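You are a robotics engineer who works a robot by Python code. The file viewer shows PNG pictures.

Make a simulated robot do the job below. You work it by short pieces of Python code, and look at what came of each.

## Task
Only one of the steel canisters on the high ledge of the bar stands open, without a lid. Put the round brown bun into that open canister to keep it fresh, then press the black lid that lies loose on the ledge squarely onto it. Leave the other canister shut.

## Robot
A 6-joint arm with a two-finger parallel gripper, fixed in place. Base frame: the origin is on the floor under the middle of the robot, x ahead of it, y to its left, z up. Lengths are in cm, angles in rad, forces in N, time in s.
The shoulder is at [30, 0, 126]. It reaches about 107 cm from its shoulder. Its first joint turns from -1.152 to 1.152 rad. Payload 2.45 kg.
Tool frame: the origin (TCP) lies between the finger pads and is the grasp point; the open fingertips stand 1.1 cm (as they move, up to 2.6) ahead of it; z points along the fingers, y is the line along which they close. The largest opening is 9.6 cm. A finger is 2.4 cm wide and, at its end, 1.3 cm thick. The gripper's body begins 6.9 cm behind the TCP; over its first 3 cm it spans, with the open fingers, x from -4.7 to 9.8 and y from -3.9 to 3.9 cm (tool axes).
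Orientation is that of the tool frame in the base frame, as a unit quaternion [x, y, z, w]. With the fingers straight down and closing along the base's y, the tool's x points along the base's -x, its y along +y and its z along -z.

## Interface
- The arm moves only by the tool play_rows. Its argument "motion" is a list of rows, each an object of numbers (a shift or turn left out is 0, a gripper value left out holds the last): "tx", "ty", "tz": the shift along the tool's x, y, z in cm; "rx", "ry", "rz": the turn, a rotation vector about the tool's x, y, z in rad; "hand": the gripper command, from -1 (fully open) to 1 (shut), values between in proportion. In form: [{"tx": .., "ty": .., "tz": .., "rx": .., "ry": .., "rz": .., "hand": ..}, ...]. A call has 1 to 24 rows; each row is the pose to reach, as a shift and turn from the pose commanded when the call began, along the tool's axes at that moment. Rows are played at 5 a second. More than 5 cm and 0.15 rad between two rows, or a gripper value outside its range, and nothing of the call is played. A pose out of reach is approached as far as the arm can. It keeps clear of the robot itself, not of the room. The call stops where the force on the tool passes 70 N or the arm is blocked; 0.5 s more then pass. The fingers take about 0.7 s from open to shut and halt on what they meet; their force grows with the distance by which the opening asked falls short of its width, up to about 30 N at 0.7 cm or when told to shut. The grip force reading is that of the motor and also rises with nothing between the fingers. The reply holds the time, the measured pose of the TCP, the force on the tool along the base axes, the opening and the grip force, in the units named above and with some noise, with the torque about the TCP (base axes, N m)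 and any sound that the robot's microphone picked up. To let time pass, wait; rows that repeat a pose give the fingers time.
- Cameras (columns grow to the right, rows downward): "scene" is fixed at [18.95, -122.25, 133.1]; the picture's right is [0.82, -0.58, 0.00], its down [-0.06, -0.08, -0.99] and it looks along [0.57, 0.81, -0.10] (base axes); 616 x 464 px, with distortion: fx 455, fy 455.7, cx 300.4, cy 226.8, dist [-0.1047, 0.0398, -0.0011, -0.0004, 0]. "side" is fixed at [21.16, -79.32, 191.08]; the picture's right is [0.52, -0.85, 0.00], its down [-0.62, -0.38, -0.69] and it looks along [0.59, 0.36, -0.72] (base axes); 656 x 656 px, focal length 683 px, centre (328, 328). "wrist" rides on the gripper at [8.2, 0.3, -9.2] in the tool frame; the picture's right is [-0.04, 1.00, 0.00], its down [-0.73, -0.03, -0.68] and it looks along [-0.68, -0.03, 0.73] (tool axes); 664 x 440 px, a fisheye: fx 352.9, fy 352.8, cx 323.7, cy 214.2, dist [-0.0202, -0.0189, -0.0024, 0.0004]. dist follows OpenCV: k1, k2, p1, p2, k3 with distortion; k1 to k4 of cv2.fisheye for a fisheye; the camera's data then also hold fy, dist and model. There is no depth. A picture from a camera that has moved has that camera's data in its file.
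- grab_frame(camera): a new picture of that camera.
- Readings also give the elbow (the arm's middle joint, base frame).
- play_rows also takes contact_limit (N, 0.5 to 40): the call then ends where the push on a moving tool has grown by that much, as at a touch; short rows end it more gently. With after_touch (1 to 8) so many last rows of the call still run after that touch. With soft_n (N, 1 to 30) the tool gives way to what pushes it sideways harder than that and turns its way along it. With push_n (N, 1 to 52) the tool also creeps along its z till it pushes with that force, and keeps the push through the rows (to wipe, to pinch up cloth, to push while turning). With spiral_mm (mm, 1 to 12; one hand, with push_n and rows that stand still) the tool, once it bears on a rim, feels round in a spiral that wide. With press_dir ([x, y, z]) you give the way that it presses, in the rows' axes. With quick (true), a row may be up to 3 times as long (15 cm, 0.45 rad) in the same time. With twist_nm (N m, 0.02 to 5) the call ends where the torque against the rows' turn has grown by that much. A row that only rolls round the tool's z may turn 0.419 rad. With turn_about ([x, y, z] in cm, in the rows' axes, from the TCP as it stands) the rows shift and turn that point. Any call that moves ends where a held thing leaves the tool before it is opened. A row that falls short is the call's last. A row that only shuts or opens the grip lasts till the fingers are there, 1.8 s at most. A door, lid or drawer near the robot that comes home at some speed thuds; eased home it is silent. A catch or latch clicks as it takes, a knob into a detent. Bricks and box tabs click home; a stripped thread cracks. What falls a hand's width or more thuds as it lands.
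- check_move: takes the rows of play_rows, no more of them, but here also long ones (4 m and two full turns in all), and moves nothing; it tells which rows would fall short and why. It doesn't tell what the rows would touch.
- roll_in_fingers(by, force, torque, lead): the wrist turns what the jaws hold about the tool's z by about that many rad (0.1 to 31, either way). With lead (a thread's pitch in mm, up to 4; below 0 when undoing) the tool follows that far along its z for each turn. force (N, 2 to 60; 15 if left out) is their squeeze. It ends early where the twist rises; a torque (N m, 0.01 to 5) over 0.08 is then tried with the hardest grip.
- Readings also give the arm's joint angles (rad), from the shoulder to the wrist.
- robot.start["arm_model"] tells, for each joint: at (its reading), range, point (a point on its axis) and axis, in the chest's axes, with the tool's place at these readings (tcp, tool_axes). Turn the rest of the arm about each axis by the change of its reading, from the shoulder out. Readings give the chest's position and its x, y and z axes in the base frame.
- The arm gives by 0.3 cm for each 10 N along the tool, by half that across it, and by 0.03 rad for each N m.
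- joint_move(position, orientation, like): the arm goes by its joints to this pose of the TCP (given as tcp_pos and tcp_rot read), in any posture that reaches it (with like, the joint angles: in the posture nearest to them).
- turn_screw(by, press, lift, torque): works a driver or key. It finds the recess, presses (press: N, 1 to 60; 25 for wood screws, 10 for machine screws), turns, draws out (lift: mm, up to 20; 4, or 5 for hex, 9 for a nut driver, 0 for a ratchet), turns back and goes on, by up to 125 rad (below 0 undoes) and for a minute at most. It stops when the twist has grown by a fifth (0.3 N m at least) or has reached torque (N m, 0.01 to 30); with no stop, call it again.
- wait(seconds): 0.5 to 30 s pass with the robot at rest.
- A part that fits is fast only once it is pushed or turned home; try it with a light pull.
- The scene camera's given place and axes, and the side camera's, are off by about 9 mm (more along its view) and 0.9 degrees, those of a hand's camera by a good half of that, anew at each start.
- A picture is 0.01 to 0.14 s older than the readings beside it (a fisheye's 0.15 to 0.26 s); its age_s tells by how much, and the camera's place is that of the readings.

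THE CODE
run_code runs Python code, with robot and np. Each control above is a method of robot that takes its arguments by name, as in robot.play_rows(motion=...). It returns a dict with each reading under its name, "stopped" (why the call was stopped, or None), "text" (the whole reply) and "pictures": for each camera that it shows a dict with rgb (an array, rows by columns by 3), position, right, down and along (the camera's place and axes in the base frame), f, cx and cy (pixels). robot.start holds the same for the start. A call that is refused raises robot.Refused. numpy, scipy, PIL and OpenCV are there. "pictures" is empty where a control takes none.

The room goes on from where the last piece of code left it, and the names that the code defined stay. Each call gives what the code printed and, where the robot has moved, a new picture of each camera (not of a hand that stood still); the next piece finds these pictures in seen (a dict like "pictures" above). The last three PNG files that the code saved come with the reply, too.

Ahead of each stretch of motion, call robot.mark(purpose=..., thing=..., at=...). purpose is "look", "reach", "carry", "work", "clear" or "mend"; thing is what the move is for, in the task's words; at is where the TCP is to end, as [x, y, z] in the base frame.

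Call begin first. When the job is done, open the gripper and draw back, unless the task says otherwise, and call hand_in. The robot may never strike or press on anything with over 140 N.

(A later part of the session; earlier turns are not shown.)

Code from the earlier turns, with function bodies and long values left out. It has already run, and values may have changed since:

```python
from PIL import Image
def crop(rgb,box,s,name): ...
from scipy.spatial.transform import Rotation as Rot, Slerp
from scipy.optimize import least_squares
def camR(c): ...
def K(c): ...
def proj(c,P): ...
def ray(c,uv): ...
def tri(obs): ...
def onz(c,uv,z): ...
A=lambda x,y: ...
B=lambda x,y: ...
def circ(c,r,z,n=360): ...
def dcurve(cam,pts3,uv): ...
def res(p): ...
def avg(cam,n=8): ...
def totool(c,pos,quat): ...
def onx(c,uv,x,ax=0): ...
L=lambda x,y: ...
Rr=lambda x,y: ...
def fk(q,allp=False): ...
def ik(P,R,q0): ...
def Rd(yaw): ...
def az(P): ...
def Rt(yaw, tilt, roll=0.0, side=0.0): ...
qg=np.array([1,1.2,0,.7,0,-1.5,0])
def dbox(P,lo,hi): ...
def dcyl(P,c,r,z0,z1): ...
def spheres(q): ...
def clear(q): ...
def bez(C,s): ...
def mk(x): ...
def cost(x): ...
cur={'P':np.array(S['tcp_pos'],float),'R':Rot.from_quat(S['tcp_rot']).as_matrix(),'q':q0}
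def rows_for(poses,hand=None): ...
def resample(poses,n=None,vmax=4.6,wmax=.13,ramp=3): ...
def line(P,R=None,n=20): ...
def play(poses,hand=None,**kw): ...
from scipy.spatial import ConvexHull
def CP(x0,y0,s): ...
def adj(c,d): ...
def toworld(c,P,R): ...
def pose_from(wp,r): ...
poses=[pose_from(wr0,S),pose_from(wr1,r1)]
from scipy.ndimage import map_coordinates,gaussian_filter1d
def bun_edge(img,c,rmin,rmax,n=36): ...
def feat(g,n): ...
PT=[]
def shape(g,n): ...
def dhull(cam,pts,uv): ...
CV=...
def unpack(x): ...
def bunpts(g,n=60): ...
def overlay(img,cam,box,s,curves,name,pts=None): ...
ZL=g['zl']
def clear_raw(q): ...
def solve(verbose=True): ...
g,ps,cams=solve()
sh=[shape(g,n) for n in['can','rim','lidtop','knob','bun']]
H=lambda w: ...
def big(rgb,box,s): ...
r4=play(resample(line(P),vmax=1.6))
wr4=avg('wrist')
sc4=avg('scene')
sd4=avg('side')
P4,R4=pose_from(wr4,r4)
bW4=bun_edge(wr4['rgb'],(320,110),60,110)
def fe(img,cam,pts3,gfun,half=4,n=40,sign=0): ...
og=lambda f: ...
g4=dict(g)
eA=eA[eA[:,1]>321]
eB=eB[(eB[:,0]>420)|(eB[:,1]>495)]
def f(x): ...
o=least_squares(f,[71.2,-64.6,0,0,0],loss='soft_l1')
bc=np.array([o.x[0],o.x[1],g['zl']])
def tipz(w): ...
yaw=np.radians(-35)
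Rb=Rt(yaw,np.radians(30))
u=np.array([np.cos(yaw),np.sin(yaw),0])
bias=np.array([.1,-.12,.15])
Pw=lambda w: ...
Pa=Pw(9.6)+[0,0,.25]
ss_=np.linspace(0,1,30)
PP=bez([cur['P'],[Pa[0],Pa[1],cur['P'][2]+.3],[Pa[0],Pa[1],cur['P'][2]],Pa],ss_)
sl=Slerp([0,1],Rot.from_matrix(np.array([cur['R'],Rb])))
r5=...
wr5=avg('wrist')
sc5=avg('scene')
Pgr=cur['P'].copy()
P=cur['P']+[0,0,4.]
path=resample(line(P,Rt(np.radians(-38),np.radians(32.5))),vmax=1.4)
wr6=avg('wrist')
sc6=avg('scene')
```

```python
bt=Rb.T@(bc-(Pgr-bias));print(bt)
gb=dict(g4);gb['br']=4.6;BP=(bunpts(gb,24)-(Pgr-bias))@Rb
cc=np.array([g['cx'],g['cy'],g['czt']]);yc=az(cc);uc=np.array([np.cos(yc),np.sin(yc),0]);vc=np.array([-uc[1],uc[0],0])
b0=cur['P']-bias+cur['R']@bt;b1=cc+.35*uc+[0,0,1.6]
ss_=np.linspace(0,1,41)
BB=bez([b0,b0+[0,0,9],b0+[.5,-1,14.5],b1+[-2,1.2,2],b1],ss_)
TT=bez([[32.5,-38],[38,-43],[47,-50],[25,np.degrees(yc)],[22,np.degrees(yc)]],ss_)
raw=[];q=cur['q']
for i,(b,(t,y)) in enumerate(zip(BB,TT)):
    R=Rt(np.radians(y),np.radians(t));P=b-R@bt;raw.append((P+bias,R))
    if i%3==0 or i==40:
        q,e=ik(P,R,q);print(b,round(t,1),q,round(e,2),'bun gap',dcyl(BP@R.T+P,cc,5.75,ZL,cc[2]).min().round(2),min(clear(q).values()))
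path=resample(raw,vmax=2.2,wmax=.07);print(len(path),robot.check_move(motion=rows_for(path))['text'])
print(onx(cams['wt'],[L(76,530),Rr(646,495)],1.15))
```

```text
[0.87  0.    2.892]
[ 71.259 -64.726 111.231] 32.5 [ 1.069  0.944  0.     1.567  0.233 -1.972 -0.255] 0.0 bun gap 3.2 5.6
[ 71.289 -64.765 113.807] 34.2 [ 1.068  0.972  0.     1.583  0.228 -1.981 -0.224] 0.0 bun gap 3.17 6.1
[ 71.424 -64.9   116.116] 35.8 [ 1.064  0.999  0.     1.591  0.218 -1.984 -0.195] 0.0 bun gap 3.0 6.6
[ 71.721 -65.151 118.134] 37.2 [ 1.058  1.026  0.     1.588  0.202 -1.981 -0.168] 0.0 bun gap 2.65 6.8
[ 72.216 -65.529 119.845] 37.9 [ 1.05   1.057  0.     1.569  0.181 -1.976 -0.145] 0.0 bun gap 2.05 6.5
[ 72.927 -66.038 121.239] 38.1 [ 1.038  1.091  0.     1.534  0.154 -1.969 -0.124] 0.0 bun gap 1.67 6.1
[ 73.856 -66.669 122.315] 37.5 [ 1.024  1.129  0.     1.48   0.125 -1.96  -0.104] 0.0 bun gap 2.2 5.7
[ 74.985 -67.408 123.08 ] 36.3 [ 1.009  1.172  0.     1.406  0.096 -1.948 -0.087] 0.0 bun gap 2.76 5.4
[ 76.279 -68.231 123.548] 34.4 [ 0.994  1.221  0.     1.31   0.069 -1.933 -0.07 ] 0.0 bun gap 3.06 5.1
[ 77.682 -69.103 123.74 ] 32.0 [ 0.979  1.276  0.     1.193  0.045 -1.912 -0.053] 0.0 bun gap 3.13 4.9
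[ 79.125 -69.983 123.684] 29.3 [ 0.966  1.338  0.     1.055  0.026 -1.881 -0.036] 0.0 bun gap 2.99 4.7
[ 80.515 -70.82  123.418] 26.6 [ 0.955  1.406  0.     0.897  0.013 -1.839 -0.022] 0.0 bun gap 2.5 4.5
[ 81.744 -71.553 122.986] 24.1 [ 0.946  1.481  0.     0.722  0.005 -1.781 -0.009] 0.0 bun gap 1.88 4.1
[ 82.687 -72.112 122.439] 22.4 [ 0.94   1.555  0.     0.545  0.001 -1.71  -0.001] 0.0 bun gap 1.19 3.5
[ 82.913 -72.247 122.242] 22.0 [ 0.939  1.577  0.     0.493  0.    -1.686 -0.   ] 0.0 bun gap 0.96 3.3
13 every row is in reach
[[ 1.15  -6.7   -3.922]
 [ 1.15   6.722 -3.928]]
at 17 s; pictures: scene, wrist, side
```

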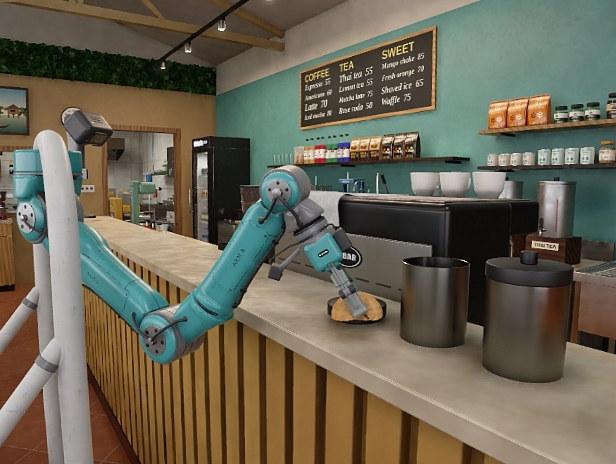

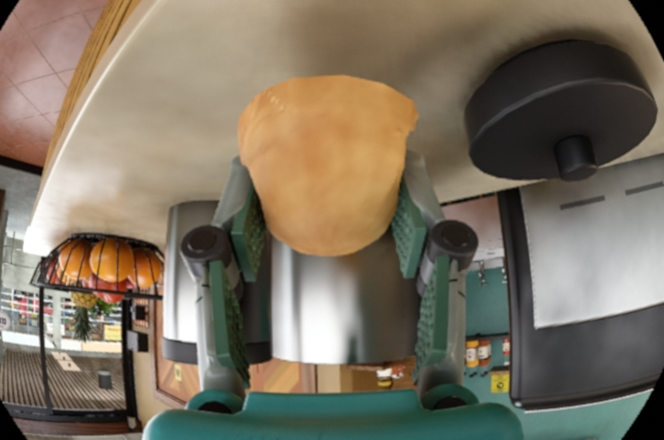

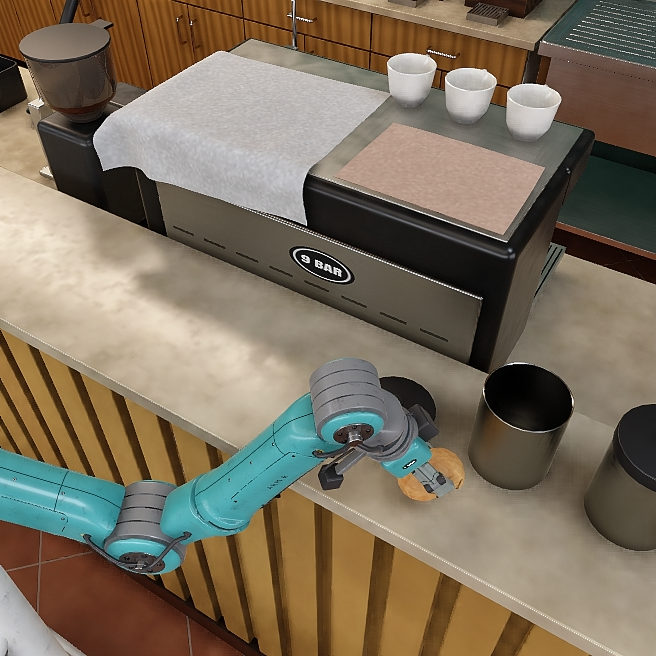

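```python
path=resample(raw,n=15,vmax=2.2,wmax=.07)
robot.mark(purpose='carry',thing='round brown bun',at=[float(v) for v in path[-1][0]])
r7=play(path)
wr7=avg('wrist');sc7=avg('scene');sd7=avg('side')
P7,R7=pose_from(wr7,r7);print(P7,cur['P'])
def fpts(w,P,R):
    dz=tipz(w)-tipz(9.62);dy=(w-9.62)/2;o=[]
    for k in('tip','cap'):
        for sy in(-1,1):
            for sx in(-1,1): o.append(np.array(feat(g,(k,sy,sx)))+[0,sy*dy,dz])
    return np.array(o+[feat(g,('logo',0,0))])@R.T+P
fp=fpts(4.75,P7,R7)
overlay(sc7['rgb'],cams['sc'],(375,170,485,280),10,sh[:2],'a.png',fp);overlay(sd7['rgb'],cams['sd'],(465,330,595,450),9,sh[:2],'b.png',fp);overlay(wr7['rgb'],toworld(cams['wt'],P7,R7),(120,0,540,280),3,sh[1:2],'c.png',fp)
```

```text
time_s: 20.0
tcp_pos: [83.01, -72.26, 125.42]
tcp_rot: [0.443, 0.876, -0.082, 0.171]
wrist_force: [-0.1, -0.5, 0.7]
ft_torque: [-0.04, 0.02, 0.0]
width: 4.67
gripper_force: 1.4
joint angles: [0.942, 1.587, 0.0, 0.489, 0.01, -1.691, 0.0]
elbow: [56.17, -35.76, 130.75]
joints allow a turn about the tool's z of: [2.967, -2.967]
chest position: [30.3, -0.14, 125.93]
chest axes: [[1.0, 0.0001, -0.0019], [0.0, 1.0, 0.0011], [0.0019, -0.0011, 1.0]]
err [ 0.16  -0.116  0.021] [ 0.007 -0.005  0.004]
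[ 83.023 -72.212 125.472] [ 82.85  -72.144 125.399]
at 20 s; pictures: scene, wrist, side, a.png, b.png, c.png
```

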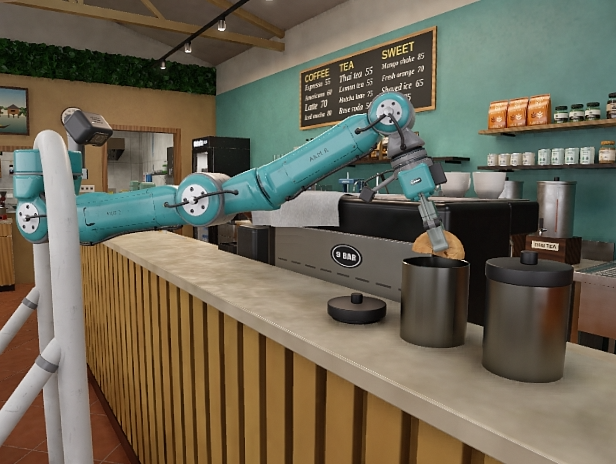

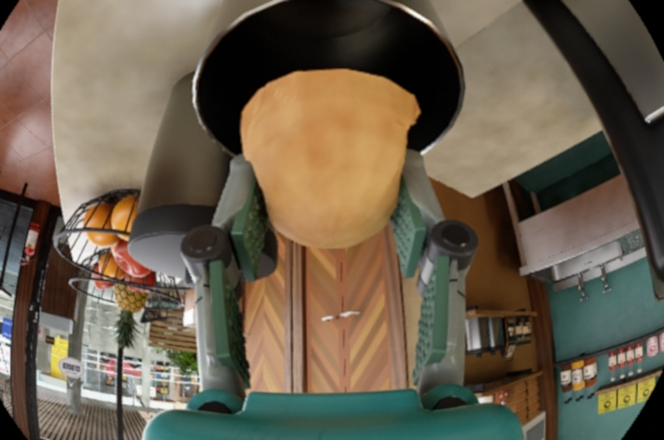

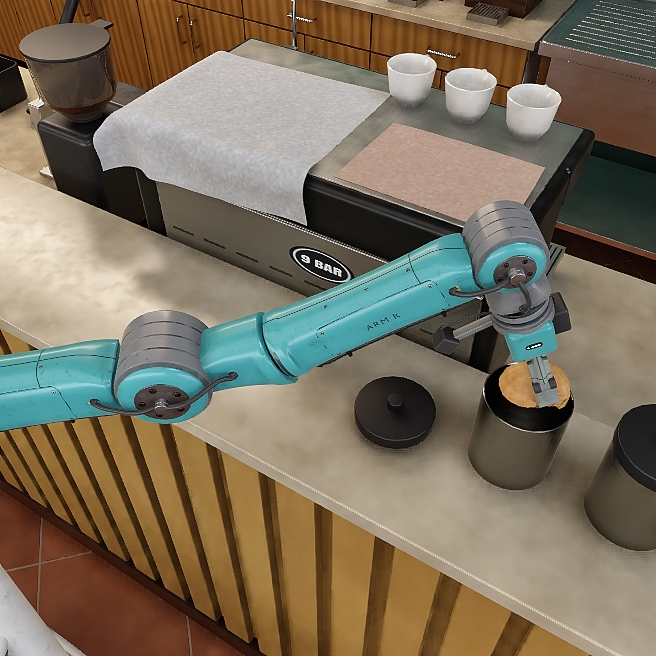

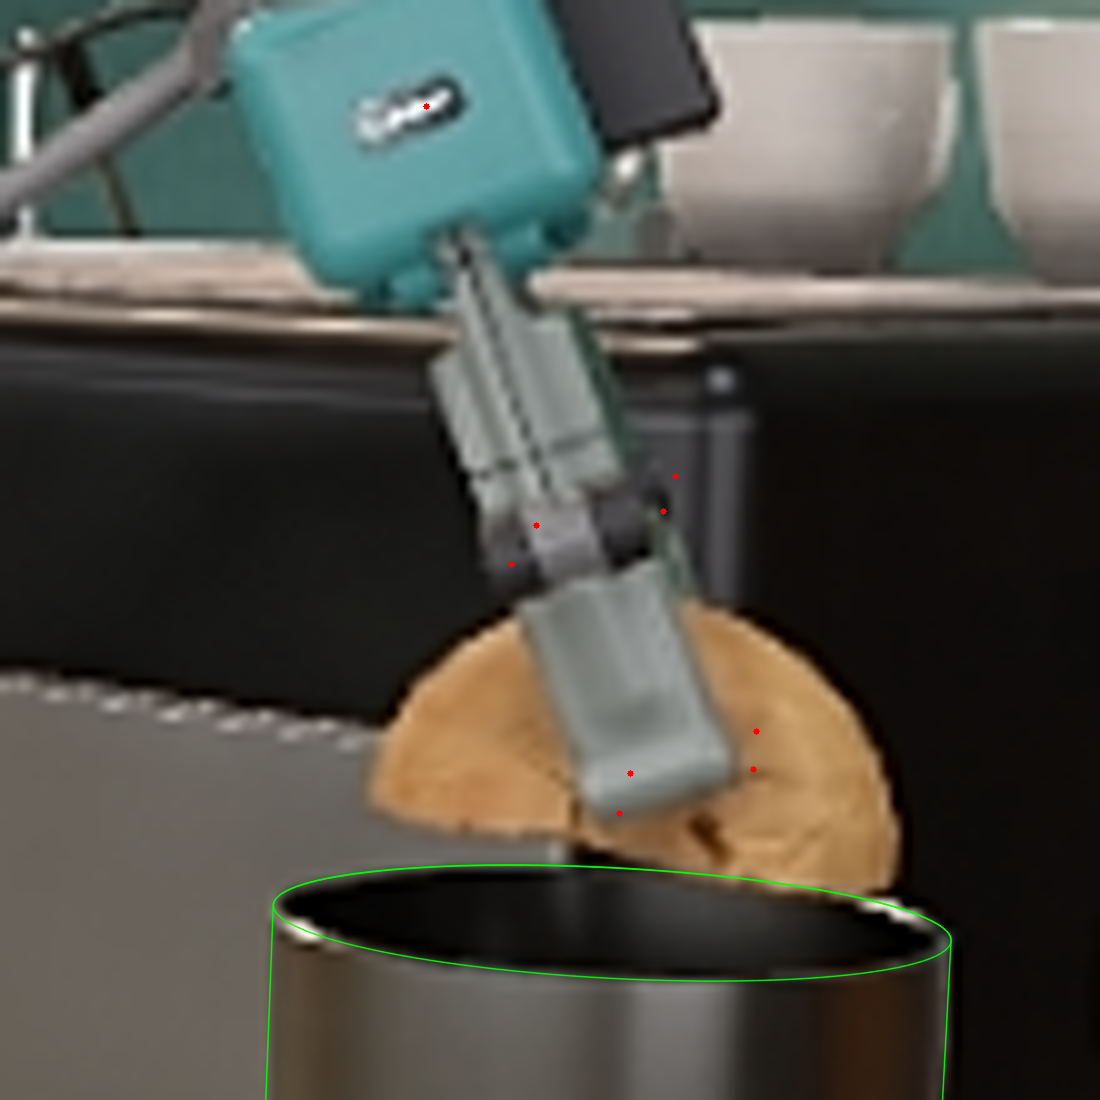

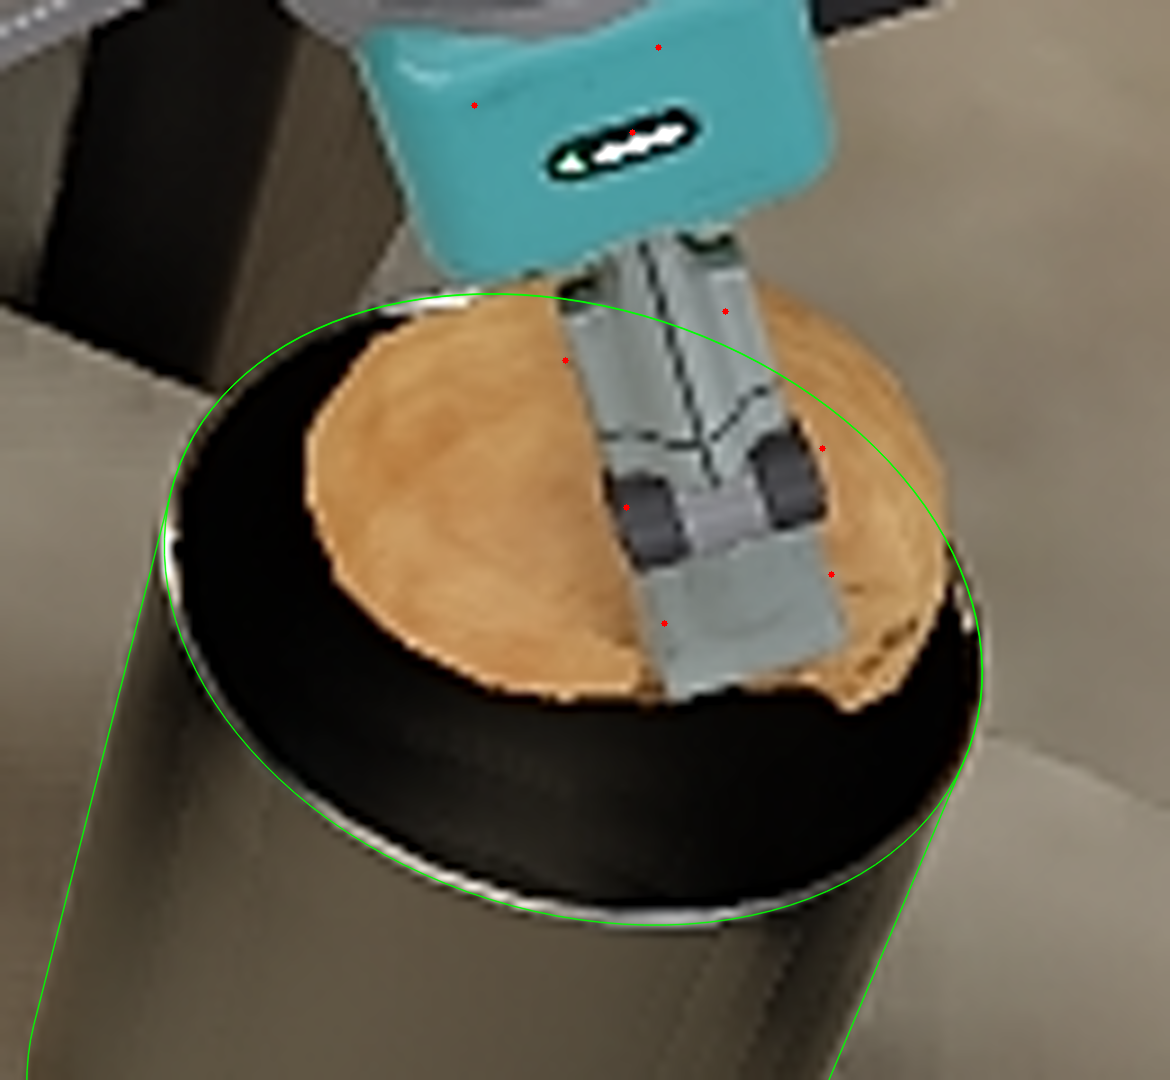

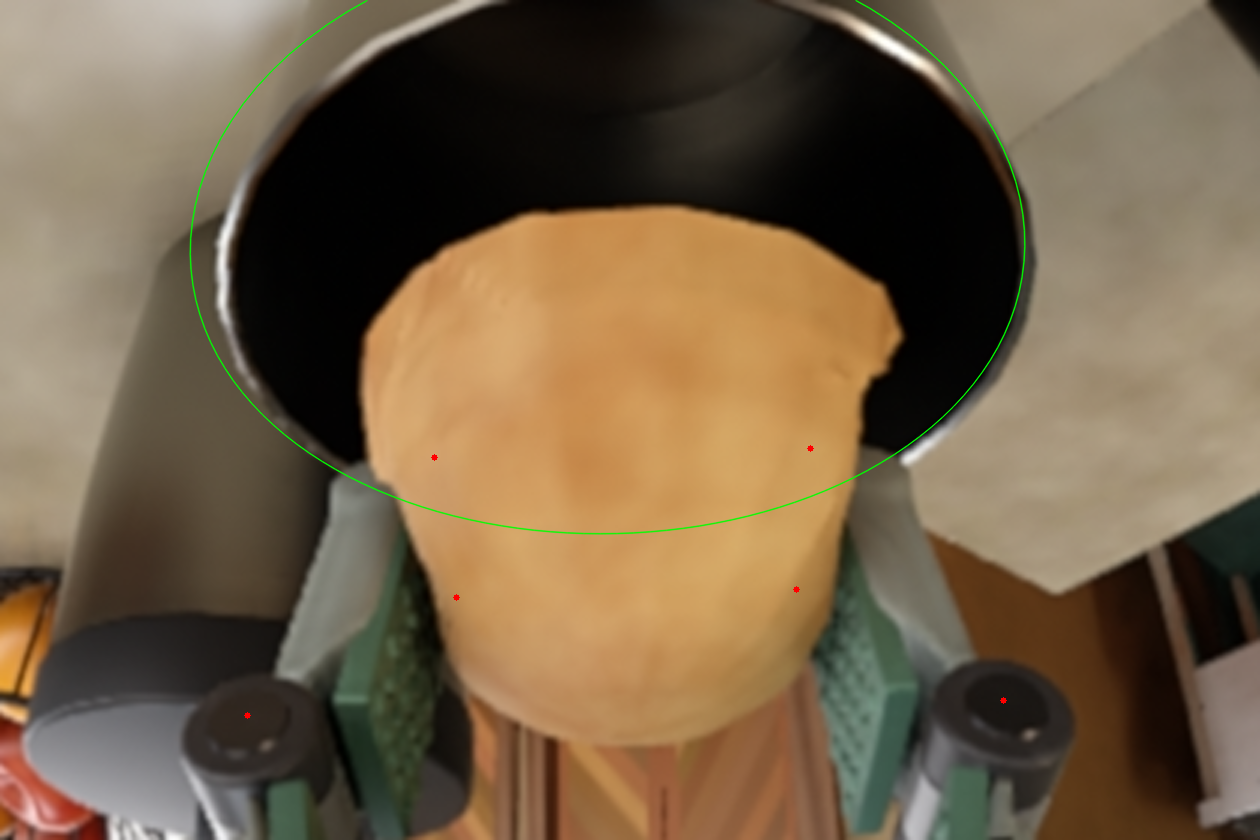

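```python
poses.append((P7,R7));k=len(poses)-1
a10=CP(375,170,10);b9=CP(465,330,9);c3c=CP(120,0,3)
PT.append(('sc',k,('logo',0,0),a10((408,112))[0],.5));PT.append(('sd',k,('logo',0,0),b9((623,147))[0],.6))
CV.append((k,'rim',c3c((217,270),(225,205),(262,140),(330,73),(400,30),(460,5),(830,5),(900,38),(970,100),(1020,180),(1037,265),(1020,345),(975,407),(920,455),(300,450),(250,395),(225,335)),.9))
c3d=CP(470,120,6)
CV.append((2,'knob',c3d((481,720),(712,700),(600,820),(590,612)),.8))
CV.append((2,'lidtop',c3d((400,572),(700,536),(1000,503),(1150,515),(1000,585),(800,625),(350,667)),.8))
g,ps,cams=solve()
cc=np.array([g['cx'],g['cy'],g['czt']]);Pt,Rtr=ps[k]
print('\ntrue',Pt,'cmd',cur['P'],Rot.from_matrix(Rtr@cur['R'].T).as_rotvec());d=Pt+Rtr@bt-cc;print('bun rel',d@uc,d@vc,d[2])
inn=onz(cams[k],c3c((231,270),(330,93),(420,38),(1023,265),(900,62),(970,395),(260,385)),cc[2]);print('inner r',np.linalg.norm(inn[:,:2]-cc[:2],axis=1))
def onplane(c,uv,p0,n):
    d=ray(c,uv);t=((p0-c['position'])@n)/(d@n);return c['position']+d*t[:,None]
print('bun ends tool',(onplane(cams['sc'],a10((368,797),(900,860),(890,888)),Pt,Rtr[:,1])-Pt)@Rtr)
print('body tool',(onplane(cams['sc'],a10((312,270),(350,295),(600,180),(232,40)),Pt-3.3*Rtr[:,1],Rtr[:,1])-Pt)@Rtr)
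print('cam tool',(onplane(cams['sc'],[(360,201),(368,204),(372,192)],Pt,Rtr[:,1])-Pt)@Rtr)
```

```text
cams [ 0.609  0.086  1.158 -0.003 -0.009  0.01 ] [ 1.187  0.67  -1.352  0.002 -0.008  0.001] [ 0.022 -0.233  0.324 -0.001  0.004 -0.013]
{'a': (1.16, 0.02), 'zt': (0.95, 0.1), 'zb': (-3.29, 0.1), 'kx': (1.3, 0.05), 'ky': (6.04, 0.04), 'kz': (-3.68, 0.11), 'ly': (-3.64, 0.07), 'lz': (-9.82, 0.12), 'cx': (82.94, 0.14), 'cy': (-71.99, 0.11), 'cr': (5.73, 0.03), 'czt': (120.67, 0.12), 'zl': (107.17, 0.13), 'lx': (80.03, 0.13), 'ly2': (-55.06, 0.1), 'lr': (5.91, 0.03), 'lzt': (110.03, 0.12), 'lzb': (108.09, 0.13), 'kr': (1.13, 0.02), 'kzt': (111.83, 0.12), 'bx': (72.03, 0.12), 'by': (-65.01, 0.1), 'br': (4.34, 0.03), 'bh': (3.9, 0.05), 'bn': (1.87, 0.15), 'bm': (2.21, 0.2), 'ex': (63.68, 0.12), 'ex2': (95.59, 0.22), 'ea': (-0.0, 0.0)}
pose offs [[ 0.111 -0.142  0.015  0.     0.     0.001]
 [ 0.12  -0.044  0.059 -0.001 -0.002  0.001]
 [-0.106  0.07  -0.076 -0.001  0.004  0.001]
 [-0.226  0.075 -0.006  0.005 -0.001  0.001]]
pt rms 1.2272302608196195 4.5887858716719165
sd rim 0.34 0.65 | sc rim 0.21 0.52 | sd can 0.28 0.95 | sc can -0.18 0.41 | 1 can -0.01 0.27 | 1 lidtop 0.12 1.16 | 1 lidbot -0.61 1.1 | 1 knob -0.58 1.49 | sd lidtop 0.15 0.3 | sd lidbot 0.43 0.23 | sd knob -0.15 0.4 | sc lidtop -0.1 0.34 | sc lidbot -0.11 0.03 | sc knob 0.17 0.43 | sc bun -0.1 0.48 | sd bun 0.08 0.15 | 1 bun 0.17 0.2 | 2 bun -0.2 0.57 | 2 can -0.41 0.49 | 3 rim -0.11 0.97 | 2 knob -0.23 1.22 | 2 lidtop -0.18 0.63 | sd ex 0.34 0.45 | sc ex 0.17 0.75 | 1 ex -0.24 0.55 | sd ex2 0.16 0.97 | 1 ex2 -0.24 0.45 | sc ex2 -0.23 0.15 | 2 ex -0.56 0.2 | 
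true [ 82.797 -72.136 125.466] cmd [ 82.85  -72.144 125.399] [ 0.011 -0.006  0.004]
bun rel 0.2977997343933006 -0.16546786873885766 1.7901766535519528
inner r [5.521 5.506 5.478 5.529 5.532 5.433 5.531]
bun ends tool [[ 4.976  0.     1.108]
 [-3.173  0.     4.993]
 [-2.86   0.     5.398]]
body tool [[  2.387  -3.3    -7.905]
 [  1.941  -3.3    -7.297]
 [ -2.504  -3.3    -7.658]
 [  2.306  -3.3   -11.964]]
cam tool [[ 10.614   0.     -9.981]
 [  9.442   0.     -8.978]
 [  8.023   0.    -10.724]]
at 20 s; pictures: none, as the robot has not moved
```

```python
cur['P'],cur['R']=Pt.copy(),Rtr.copy()
yc=az(cc);uc=np.array([np.cos(yc),np.sin(yc),0]);vc=np.array([-uc[1],uc[0],0])
def at(u,z): return np.array([cc[0],cc[1],z])+u*uc
print((Pt-cc)@uc)
key=[(cur['P'],cur['R']),(at(.05,123.3),Rt(yc,np.radians(21))),(at(.25,119.5),Rt(yc,np.radians(19.6))),(at(.5,115.05),Rt(yc,np.radians(18)))]
path=resample(key,n=20,vmax=.5,ramp=1)
for P,R in key: print(ik(P,R,cur['q']))
ck=robot.check_move(motion=rows_for(path))['text'];print(ck)
if ck.startswith('every'):
    robot.mark(purpose='carry',thing='round brown bun',at=[float(v) for v in path[-1][0]])
    r8=play(path,contact_limit=4)
    wr8=avg('wrist');sc8=avg('scene');sd8=avg('side');sh=[shape(g,n) for n in['can','rim','lidtop','knob','bun']]
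    fp=fpts(4.75,cur['P'],cur['R'])
    overlay(sc8['rgb'],cams['sc'],(350,190,485,300),8,sh[:2],'a.png',fp);overlay(sd8['rgb'],cams['sd'],(465,330,595,450),8,sh[:2],'b.png',fp);overlay(wr8['rgb'],toworld(cams['wt'],cur['P'],cur['R']),(0,100,664,440),2,sh[1:2],'c.png',fp)
```

```text
0.03868577134810974
(array([ 0.943,  1.603,  0.   ,  0.442,  0.013, -1.667, -0.002]), np.float64(5.353317837107042e-14))
(array([ 0.937,  1.56 ,  0.   ,  0.482,  0.   , -1.675, -0.   ]), np.float64(1.622313512456185e-13))
(array([ 0.937,  1.516,  0.   ,  0.482,  0.   , -1.656, -0.   ]), np.float64(9.208893567134025e-11))
(array([ 0.937,  1.482,  0.   ,  0.444,  0.   , -1.612, -0.   ]), np.float64(1.2584980813887821e-11))
every row is in reach
time_s: 24.7
tcp_pos: [83.23, -72.42, 114.78]
tcp_rot: [0.445, 0.882, -0.072, 0.139]
wrist_force: [-1.7, -0.1, 0.3]
ft_torque: [0.0, -0.02, 0.03]
width: 4.67
gripper_force: 1.9
joint angles: [0.937, 1.459, 0.0, 0.499, -0.002, -1.641, -0.002]
elbow: [56.42, -36.27, 125.04]
joints allow a turn about the tool's z of: [2.967, -2.967]
chest position: [30.3, -0.14, 125.93]
chest axes: [[1.0, 0.0, -0.0019], [0.0, 1.0, 0.0011], [0.0019, -0.0011, 1.0]]
err [-0.001 -0.031 -0.27 ] [-0.002  0.003  0.002]
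at 25 s; pictures: scene, wrist, side, a.png, b.png, c.png
```

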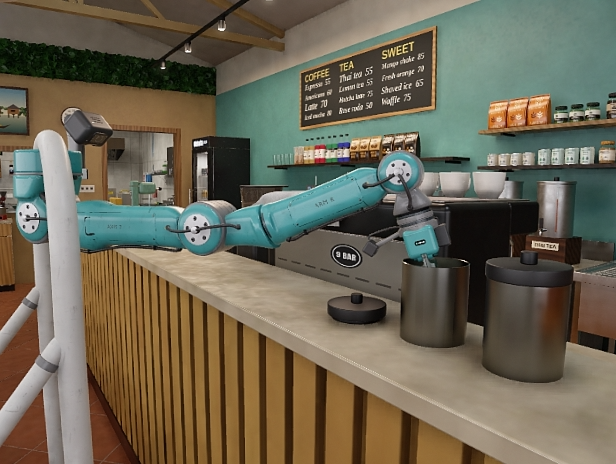

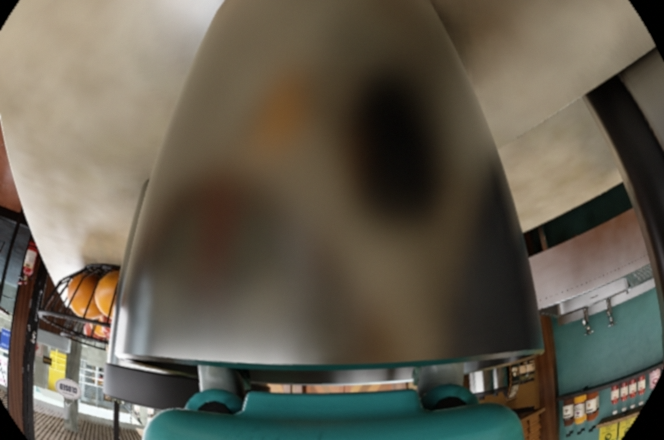

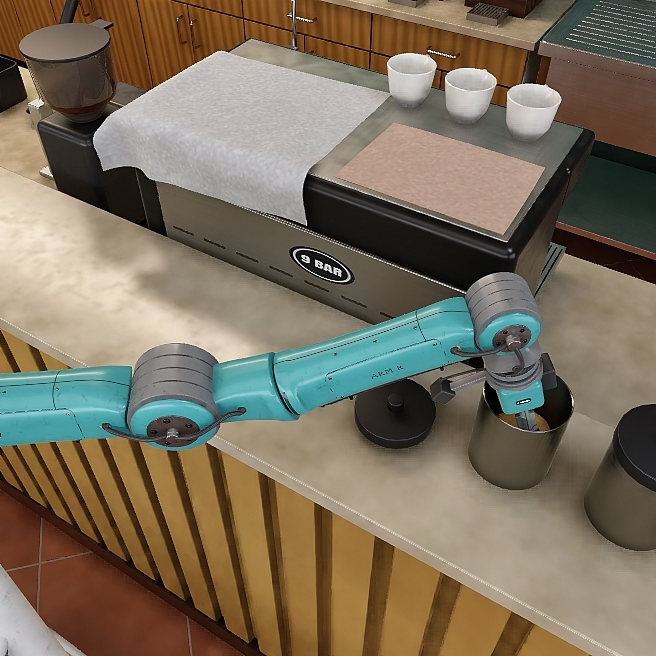

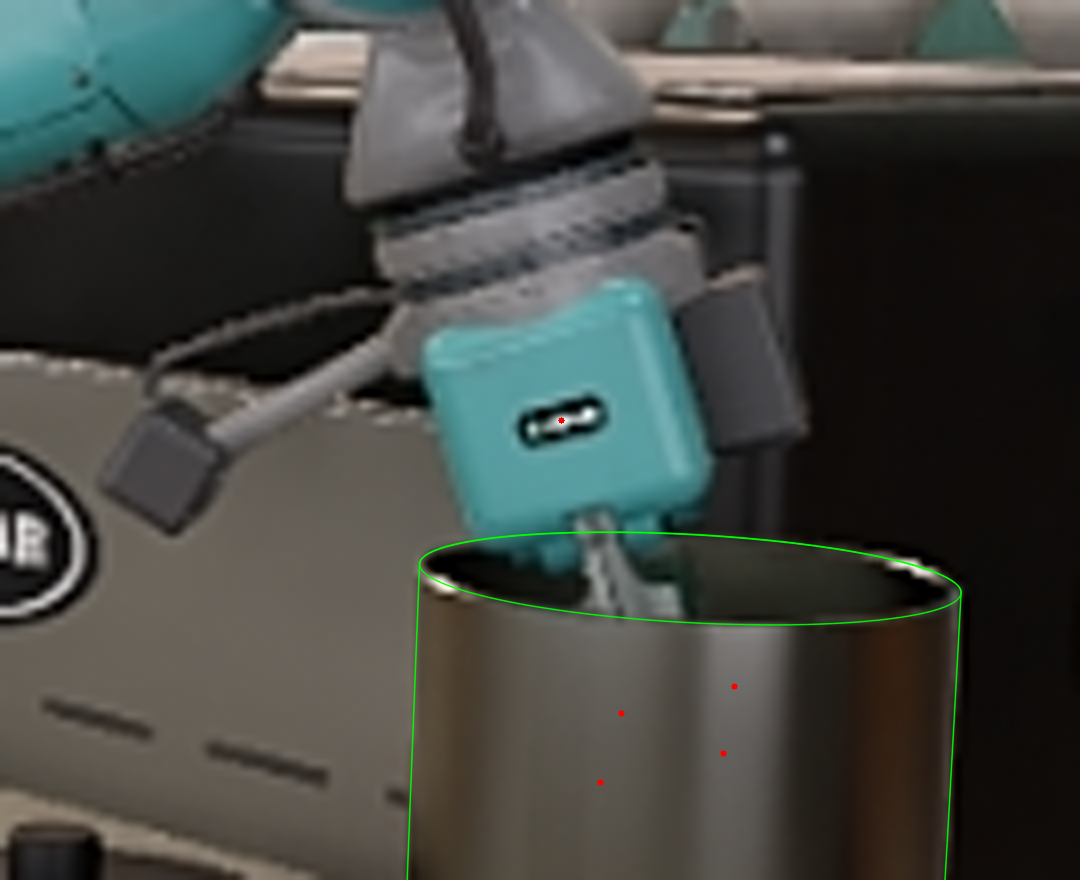

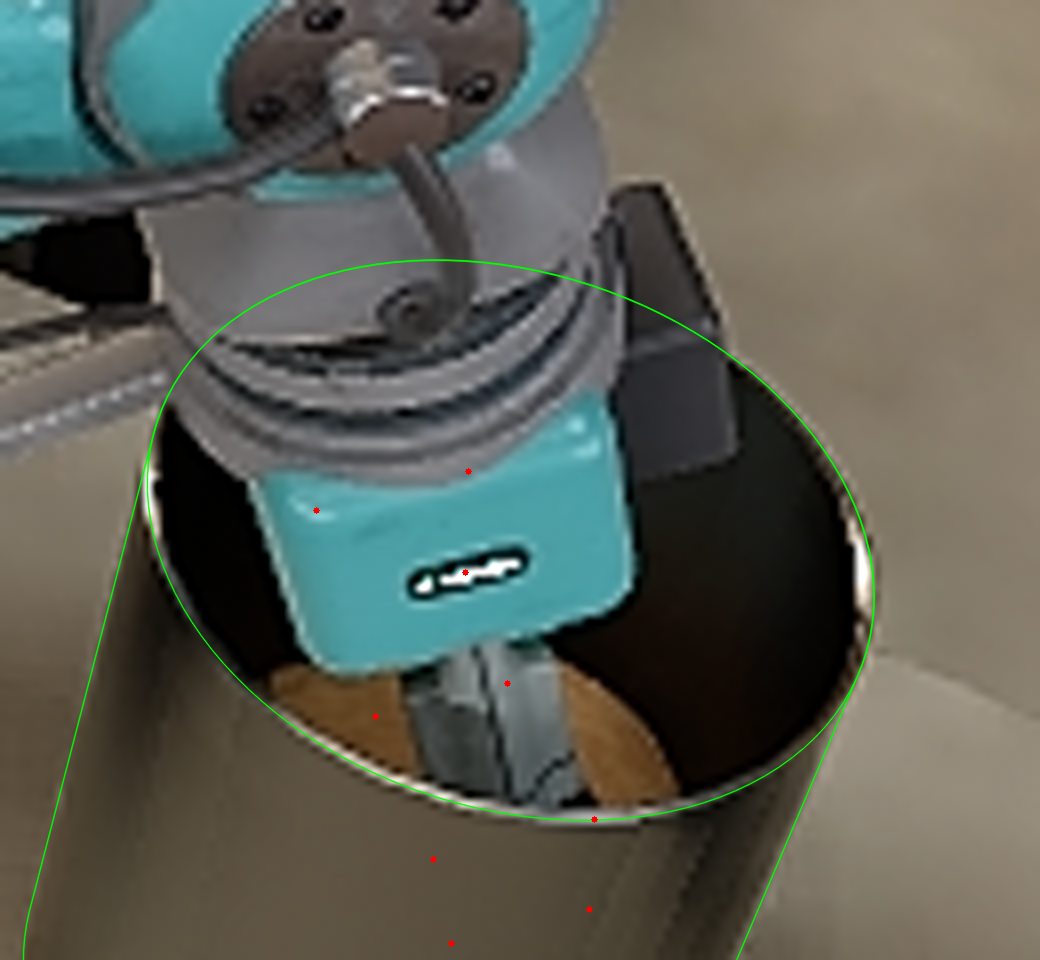

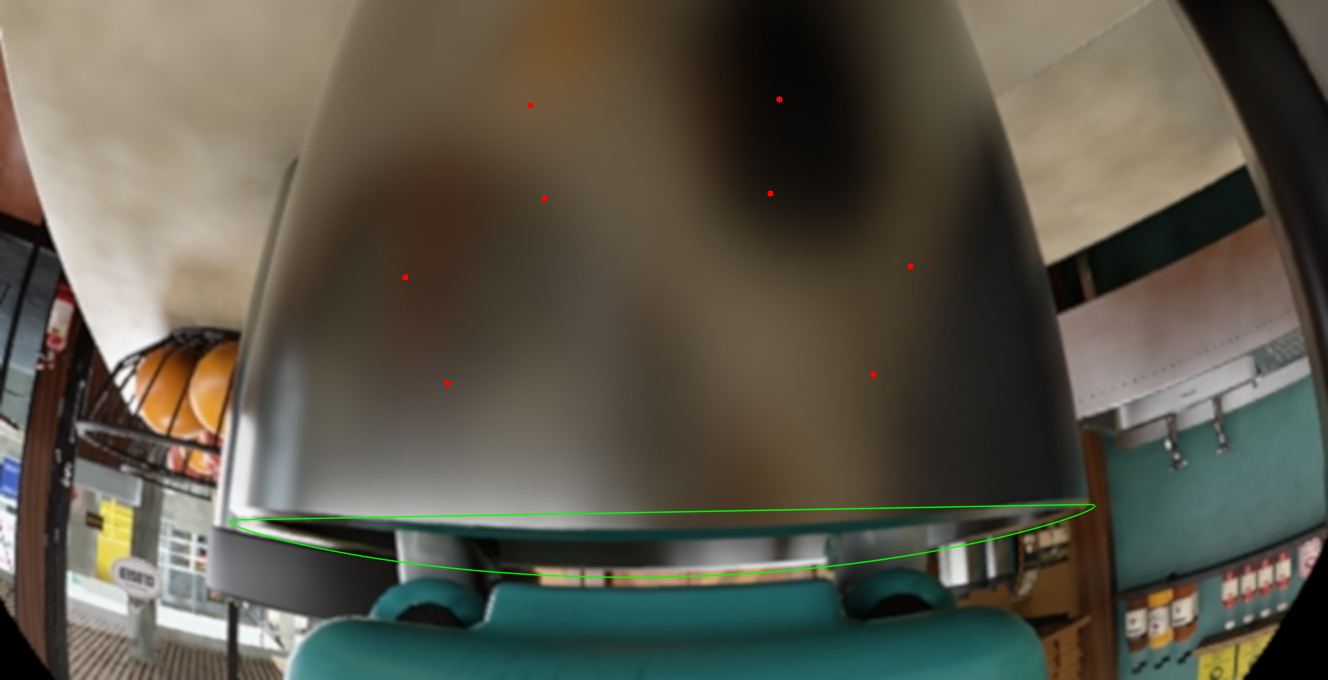

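```python
robot.mark(purpose='clear',thing='round brown bun',at=[float(v) for v in cur['P']])
r9=play([(cur['P'],cur['R'])],H(6.6))
sc9=avg('scene');sd9=avg('side')
gam=lambda im:(255*(im/255.)**.6).astype(np.uint8)
Image.fromarray(np.hstack([big(gam(w['rgb']),(475,365,585,445),6) for w in(sd8,sd9)])).save('a.png')
overlay(sc9['rgb'],cams['sc'],(350,190,485,300),8,sh[:2],'b.png')
```

```text
time_s: 25.4
tcp_pos: [83.23, -72.41, 114.89]
tcp_rot: [0.445, 0.882, -0.072, 0.139]
wrist_force: [0.0, 0.6, -0.3]
mean force: [-0.15, -0.05, -0.28]
ft_torque: [0.0, 0.0, -0.02]
width: 6.59
gripper_force: 0.0
joint angles: [0.937, 1.459, 0.0, 0.499, -0.003, -1.642, -0.002]
elbow: [56.41, -36.02, 125.17]
joints allow a turn about the tool's z of: [2.967, -2.967]
chest position: [30.3, -0.14, 125.93]
chest axes: [[1.0, 0.0, -0.0019], [0.0, 1.0, 0.0011], [0.0019, -0.0011, 1.0]]
err [-0.001 -0.021 -0.16 ] [-0.002  0.003  0.002]
at 25 s; pictures: scene, wrist, side, a.png, b.png
```

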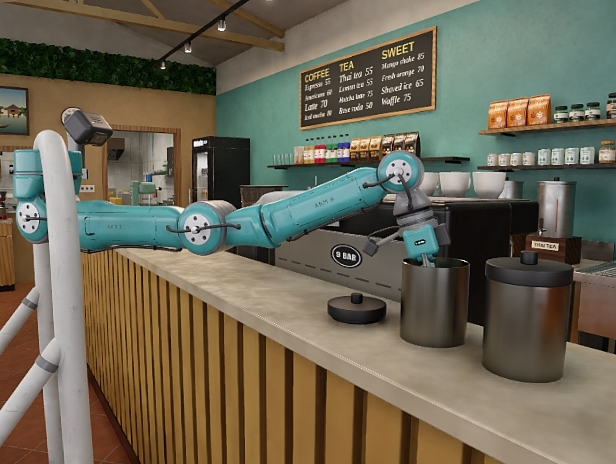

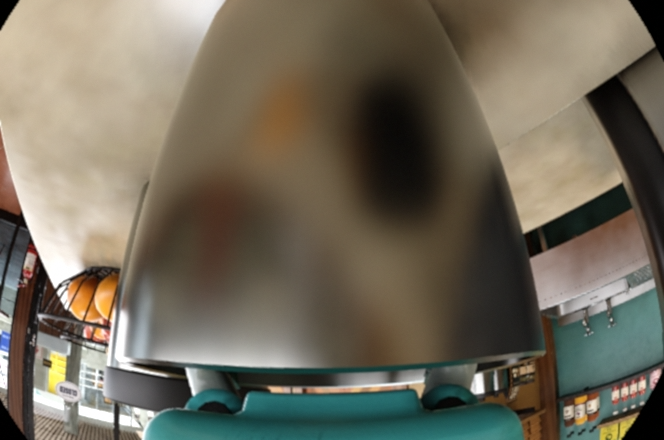

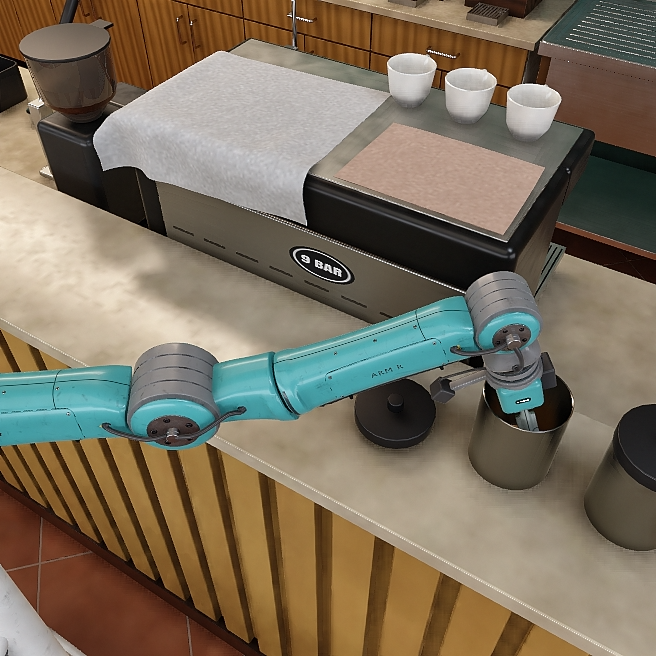

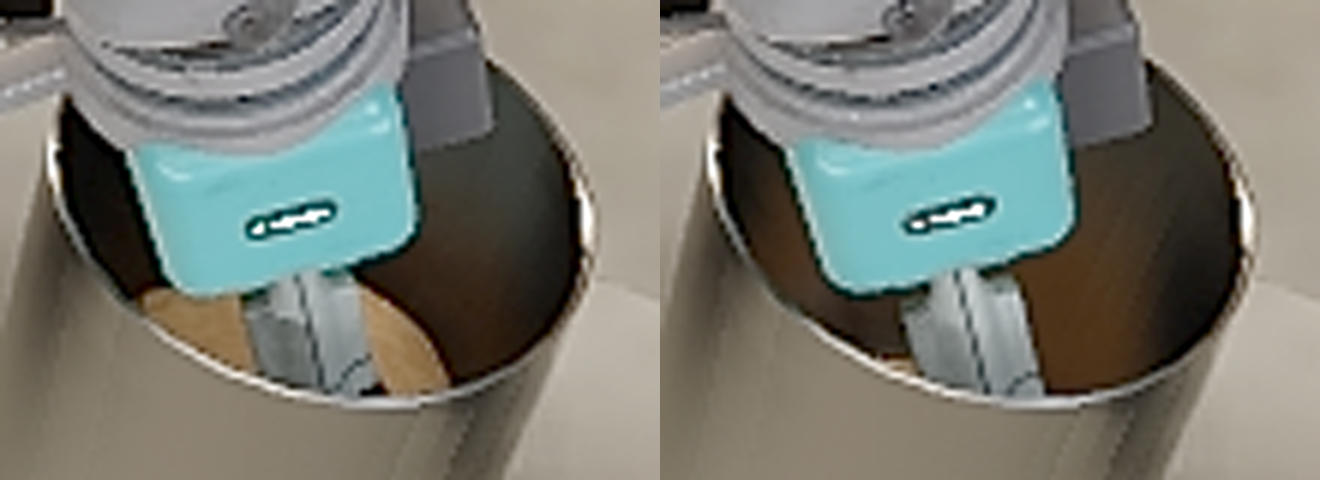

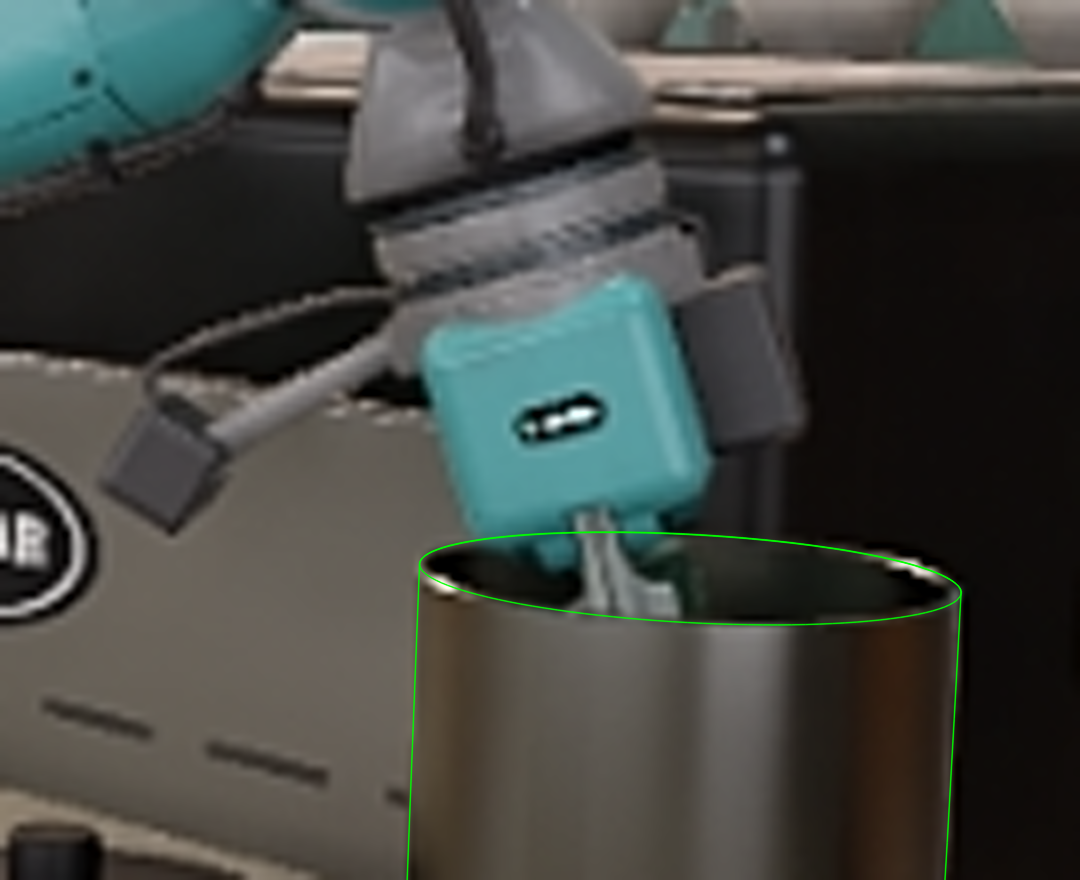

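```python
lc=np.array([g['lx'],g['ly2'],g['lzt']]);TL=42.;YL=-4.
Rl=Rt(np.radians(YL),np.radians(TL));ul=np.array([np.cos(np.radians(YL)),np.sin(np.radians(YL)),0])
Pl=lc+[0,0,.15]-.35*ul-Rl@np.array([1.15,0,2.62]);q,e=ik(Pl,Rl,qg);print(Pl,q,e,clear(q))
Ppre=Pl+[0,0,3.0];Rpre=Rt(np.radians(YL-2),np.radians(TL+1.5));q,e=ik(Ppre,Rpre,qg);print(Ppre,q,e,clear(q))
key=[(cur['P'],cur['R']),(at(.65,119.5),Rt(yc,np.radians(20.5))),(at(.4,123.3),Rt(yc,np.radians(23)))]
ss_=np.linspace(0,1,31);p0=key[-1][0]
BB=bez([p0,p0+[0,0,4.5],p0+[-1,6,4],Ppre+[.5,-.5,8],Ppre],ss_)
TT=bez([[23,np.degrees(yc)],[27,np.degrees(yc)],[40,-38],[48,-12],[TL+1.5,YL-2]],ss_)
raw=list(key);q=cur['q']
for i,(b,(t,y)) in enumerate(zip(BB,TT)):
    R=Rt(np.radians(y),np.radians(t))
    if i: raw.append((b,R))
    if i%3==0:
        q,e=ik(b,R,q);fo=np.array([b+R@np.array([sx*1.2,sy*yy,z]) for sx in(-1,1) for sy in(-1,1) for yy in(2.7,3.3,4.) for z in(2.5,0,-2.5)])
        print(b,round(t,1),round(y,1),q,round(e,2),'finger gap',dcyl(fo,cc,5.75,ZL,cc[2]).min().round(2),clear(q))
path=resample(raw,vmax=2.4,wmax=.09,ramp=4);print(len(path),robot.check_move(motion=rows_for(path))['text'])
```

```text
[ 78.789 -54.974 112.894] [ 1.009  0.869  0.     1.62   0.614 -1.928 -0.551] 9.70259947548037e-14 {'upper': 7.6, 'fore': 2.8, 'hand': 8.9, 'cam': 4.6, 'fing': 4.5}
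[ 78.789 -54.974 115.894] [ 1.009  0.902  0.     1.637  0.618 -1.936 -0.497] 3.523695879811795e-13 {'upper': 7.0, 'fore': 3.3, 'hand': 10.8, 'cam': 7.3, 'fing': 5.5}
[ 83.172 -72.309 123.3  ] 23.0 -53.7 [ 0.937  1.528  0.     0.545  0.    -1.671 -0.   ] 0.0 finger gap 0.0 {'upper': 15.8, 'fore': 16.4, 'hand': 7.8, 'cam': 7.1, 'fing': 1.4}
[ 83.109 -71.955 124.808] 25.1 -52.8 [ 0.937  1.501  0.     0.639  0.007 -1.701 -0.014] 0.0 finger gap 1.37 {'upper': 14.7, 'fore': 16.2, 'hand': 9.2, 'cam': 8.3, 'fing': 2.9}
[ 82.912 -70.928 125.761] 27.9 -50.1 [ 0.938  1.436  0.     0.799  0.03  -1.749 -0.05 ] 0.0 finger gap 2.32 {'upper': 12.0, 'fore': 13.5, 'hand': 9.9, 'cam': 9.2, 'fing': 3.9}
[ 82.578 -69.308 126.196] 31.2 -46.0 [ 0.94   1.36   0.     0.974  0.073 -1.793 -0.102] 0.0 finger gap 2.77 {'upper': 9.0, 'fore': 10.5, 'hand': 10.2, 'cam': 10.1, 'fing': 4.3}
[ 82.118 -67.206 126.139] 34.6 -40.6 [ 0.946  1.281  0.     1.143  0.138 -1.83  -0.161] 0.0 finger gap 2.73 {'upper': 6.4, 'fore': 7.9, 'hand': 10.3, 'cam': 11.0, 'fing': 4.2}
[ 81.552 -64.767 125.611] 37.9 -34.4 [ 0.956  1.204  0.     1.293  0.225 -1.86  -0.22 ] 0.0 finger gap 2.23 {'upper': 4.5, 'fore': 6.0, 'hand': 10.5, 'cam': 12.0, 'fing': 3.7}
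[ 80.916 -62.171 124.619] 40.8 -27.7 [ 0.969  1.131  0.     1.42   0.327 -1.883 -0.277] 0.0 finger gap 1.63 {'upper': 3.9, 'fore': 5.0, 'hand': 10.8, 'cam': 13.1, 'fing': 2.8}
[ 80.257 -59.63  123.165] 43.0 -20.9 [ 0.983  1.063  0.     1.52   0.431 -1.902 -0.331] 0.0 finger gap 2.6 {'upper': 4.3, 'fore': 4.5, 'hand': 11.1, 'cam': 14.3, 'fing': 2.5}
[ 79.633 -57.391 121.24 ] 44.4 -14.7 [ 0.996  1.001  0.     1.59   0.525 -1.917 -0.384] 0.0 finger gap 4.47 {'upper': 5.4, 'fore': 4.2, 'hand': 11.3, 'cam': 12.5, 'fing': 3.4}
[ 79.115 -55.735 118.825] 44.6 -9.5 [ 1.005  0.947  0.     1.63   0.592 -1.929 -0.44 ] 0.0 finger gap 6.28 {'upper': 6.3, 'fore': 3.8, 'hand': 11.3, 'cam': 10.0, 'fing': 4.8}
[ 78.789 -54.974 115.894] 43.5 -6.0 [ 1.009  0.902  0.     1.637  0.618 -1.936 -0.497] 0.0 finger gap 7.17 {'upper': 7.0, 'fore': 3.3, 'hand': 10.8, 'cam': 7.3, 'fing': 5.5}
19 every row is in reach
at 25 s; pictures: scene, wrist, side
```

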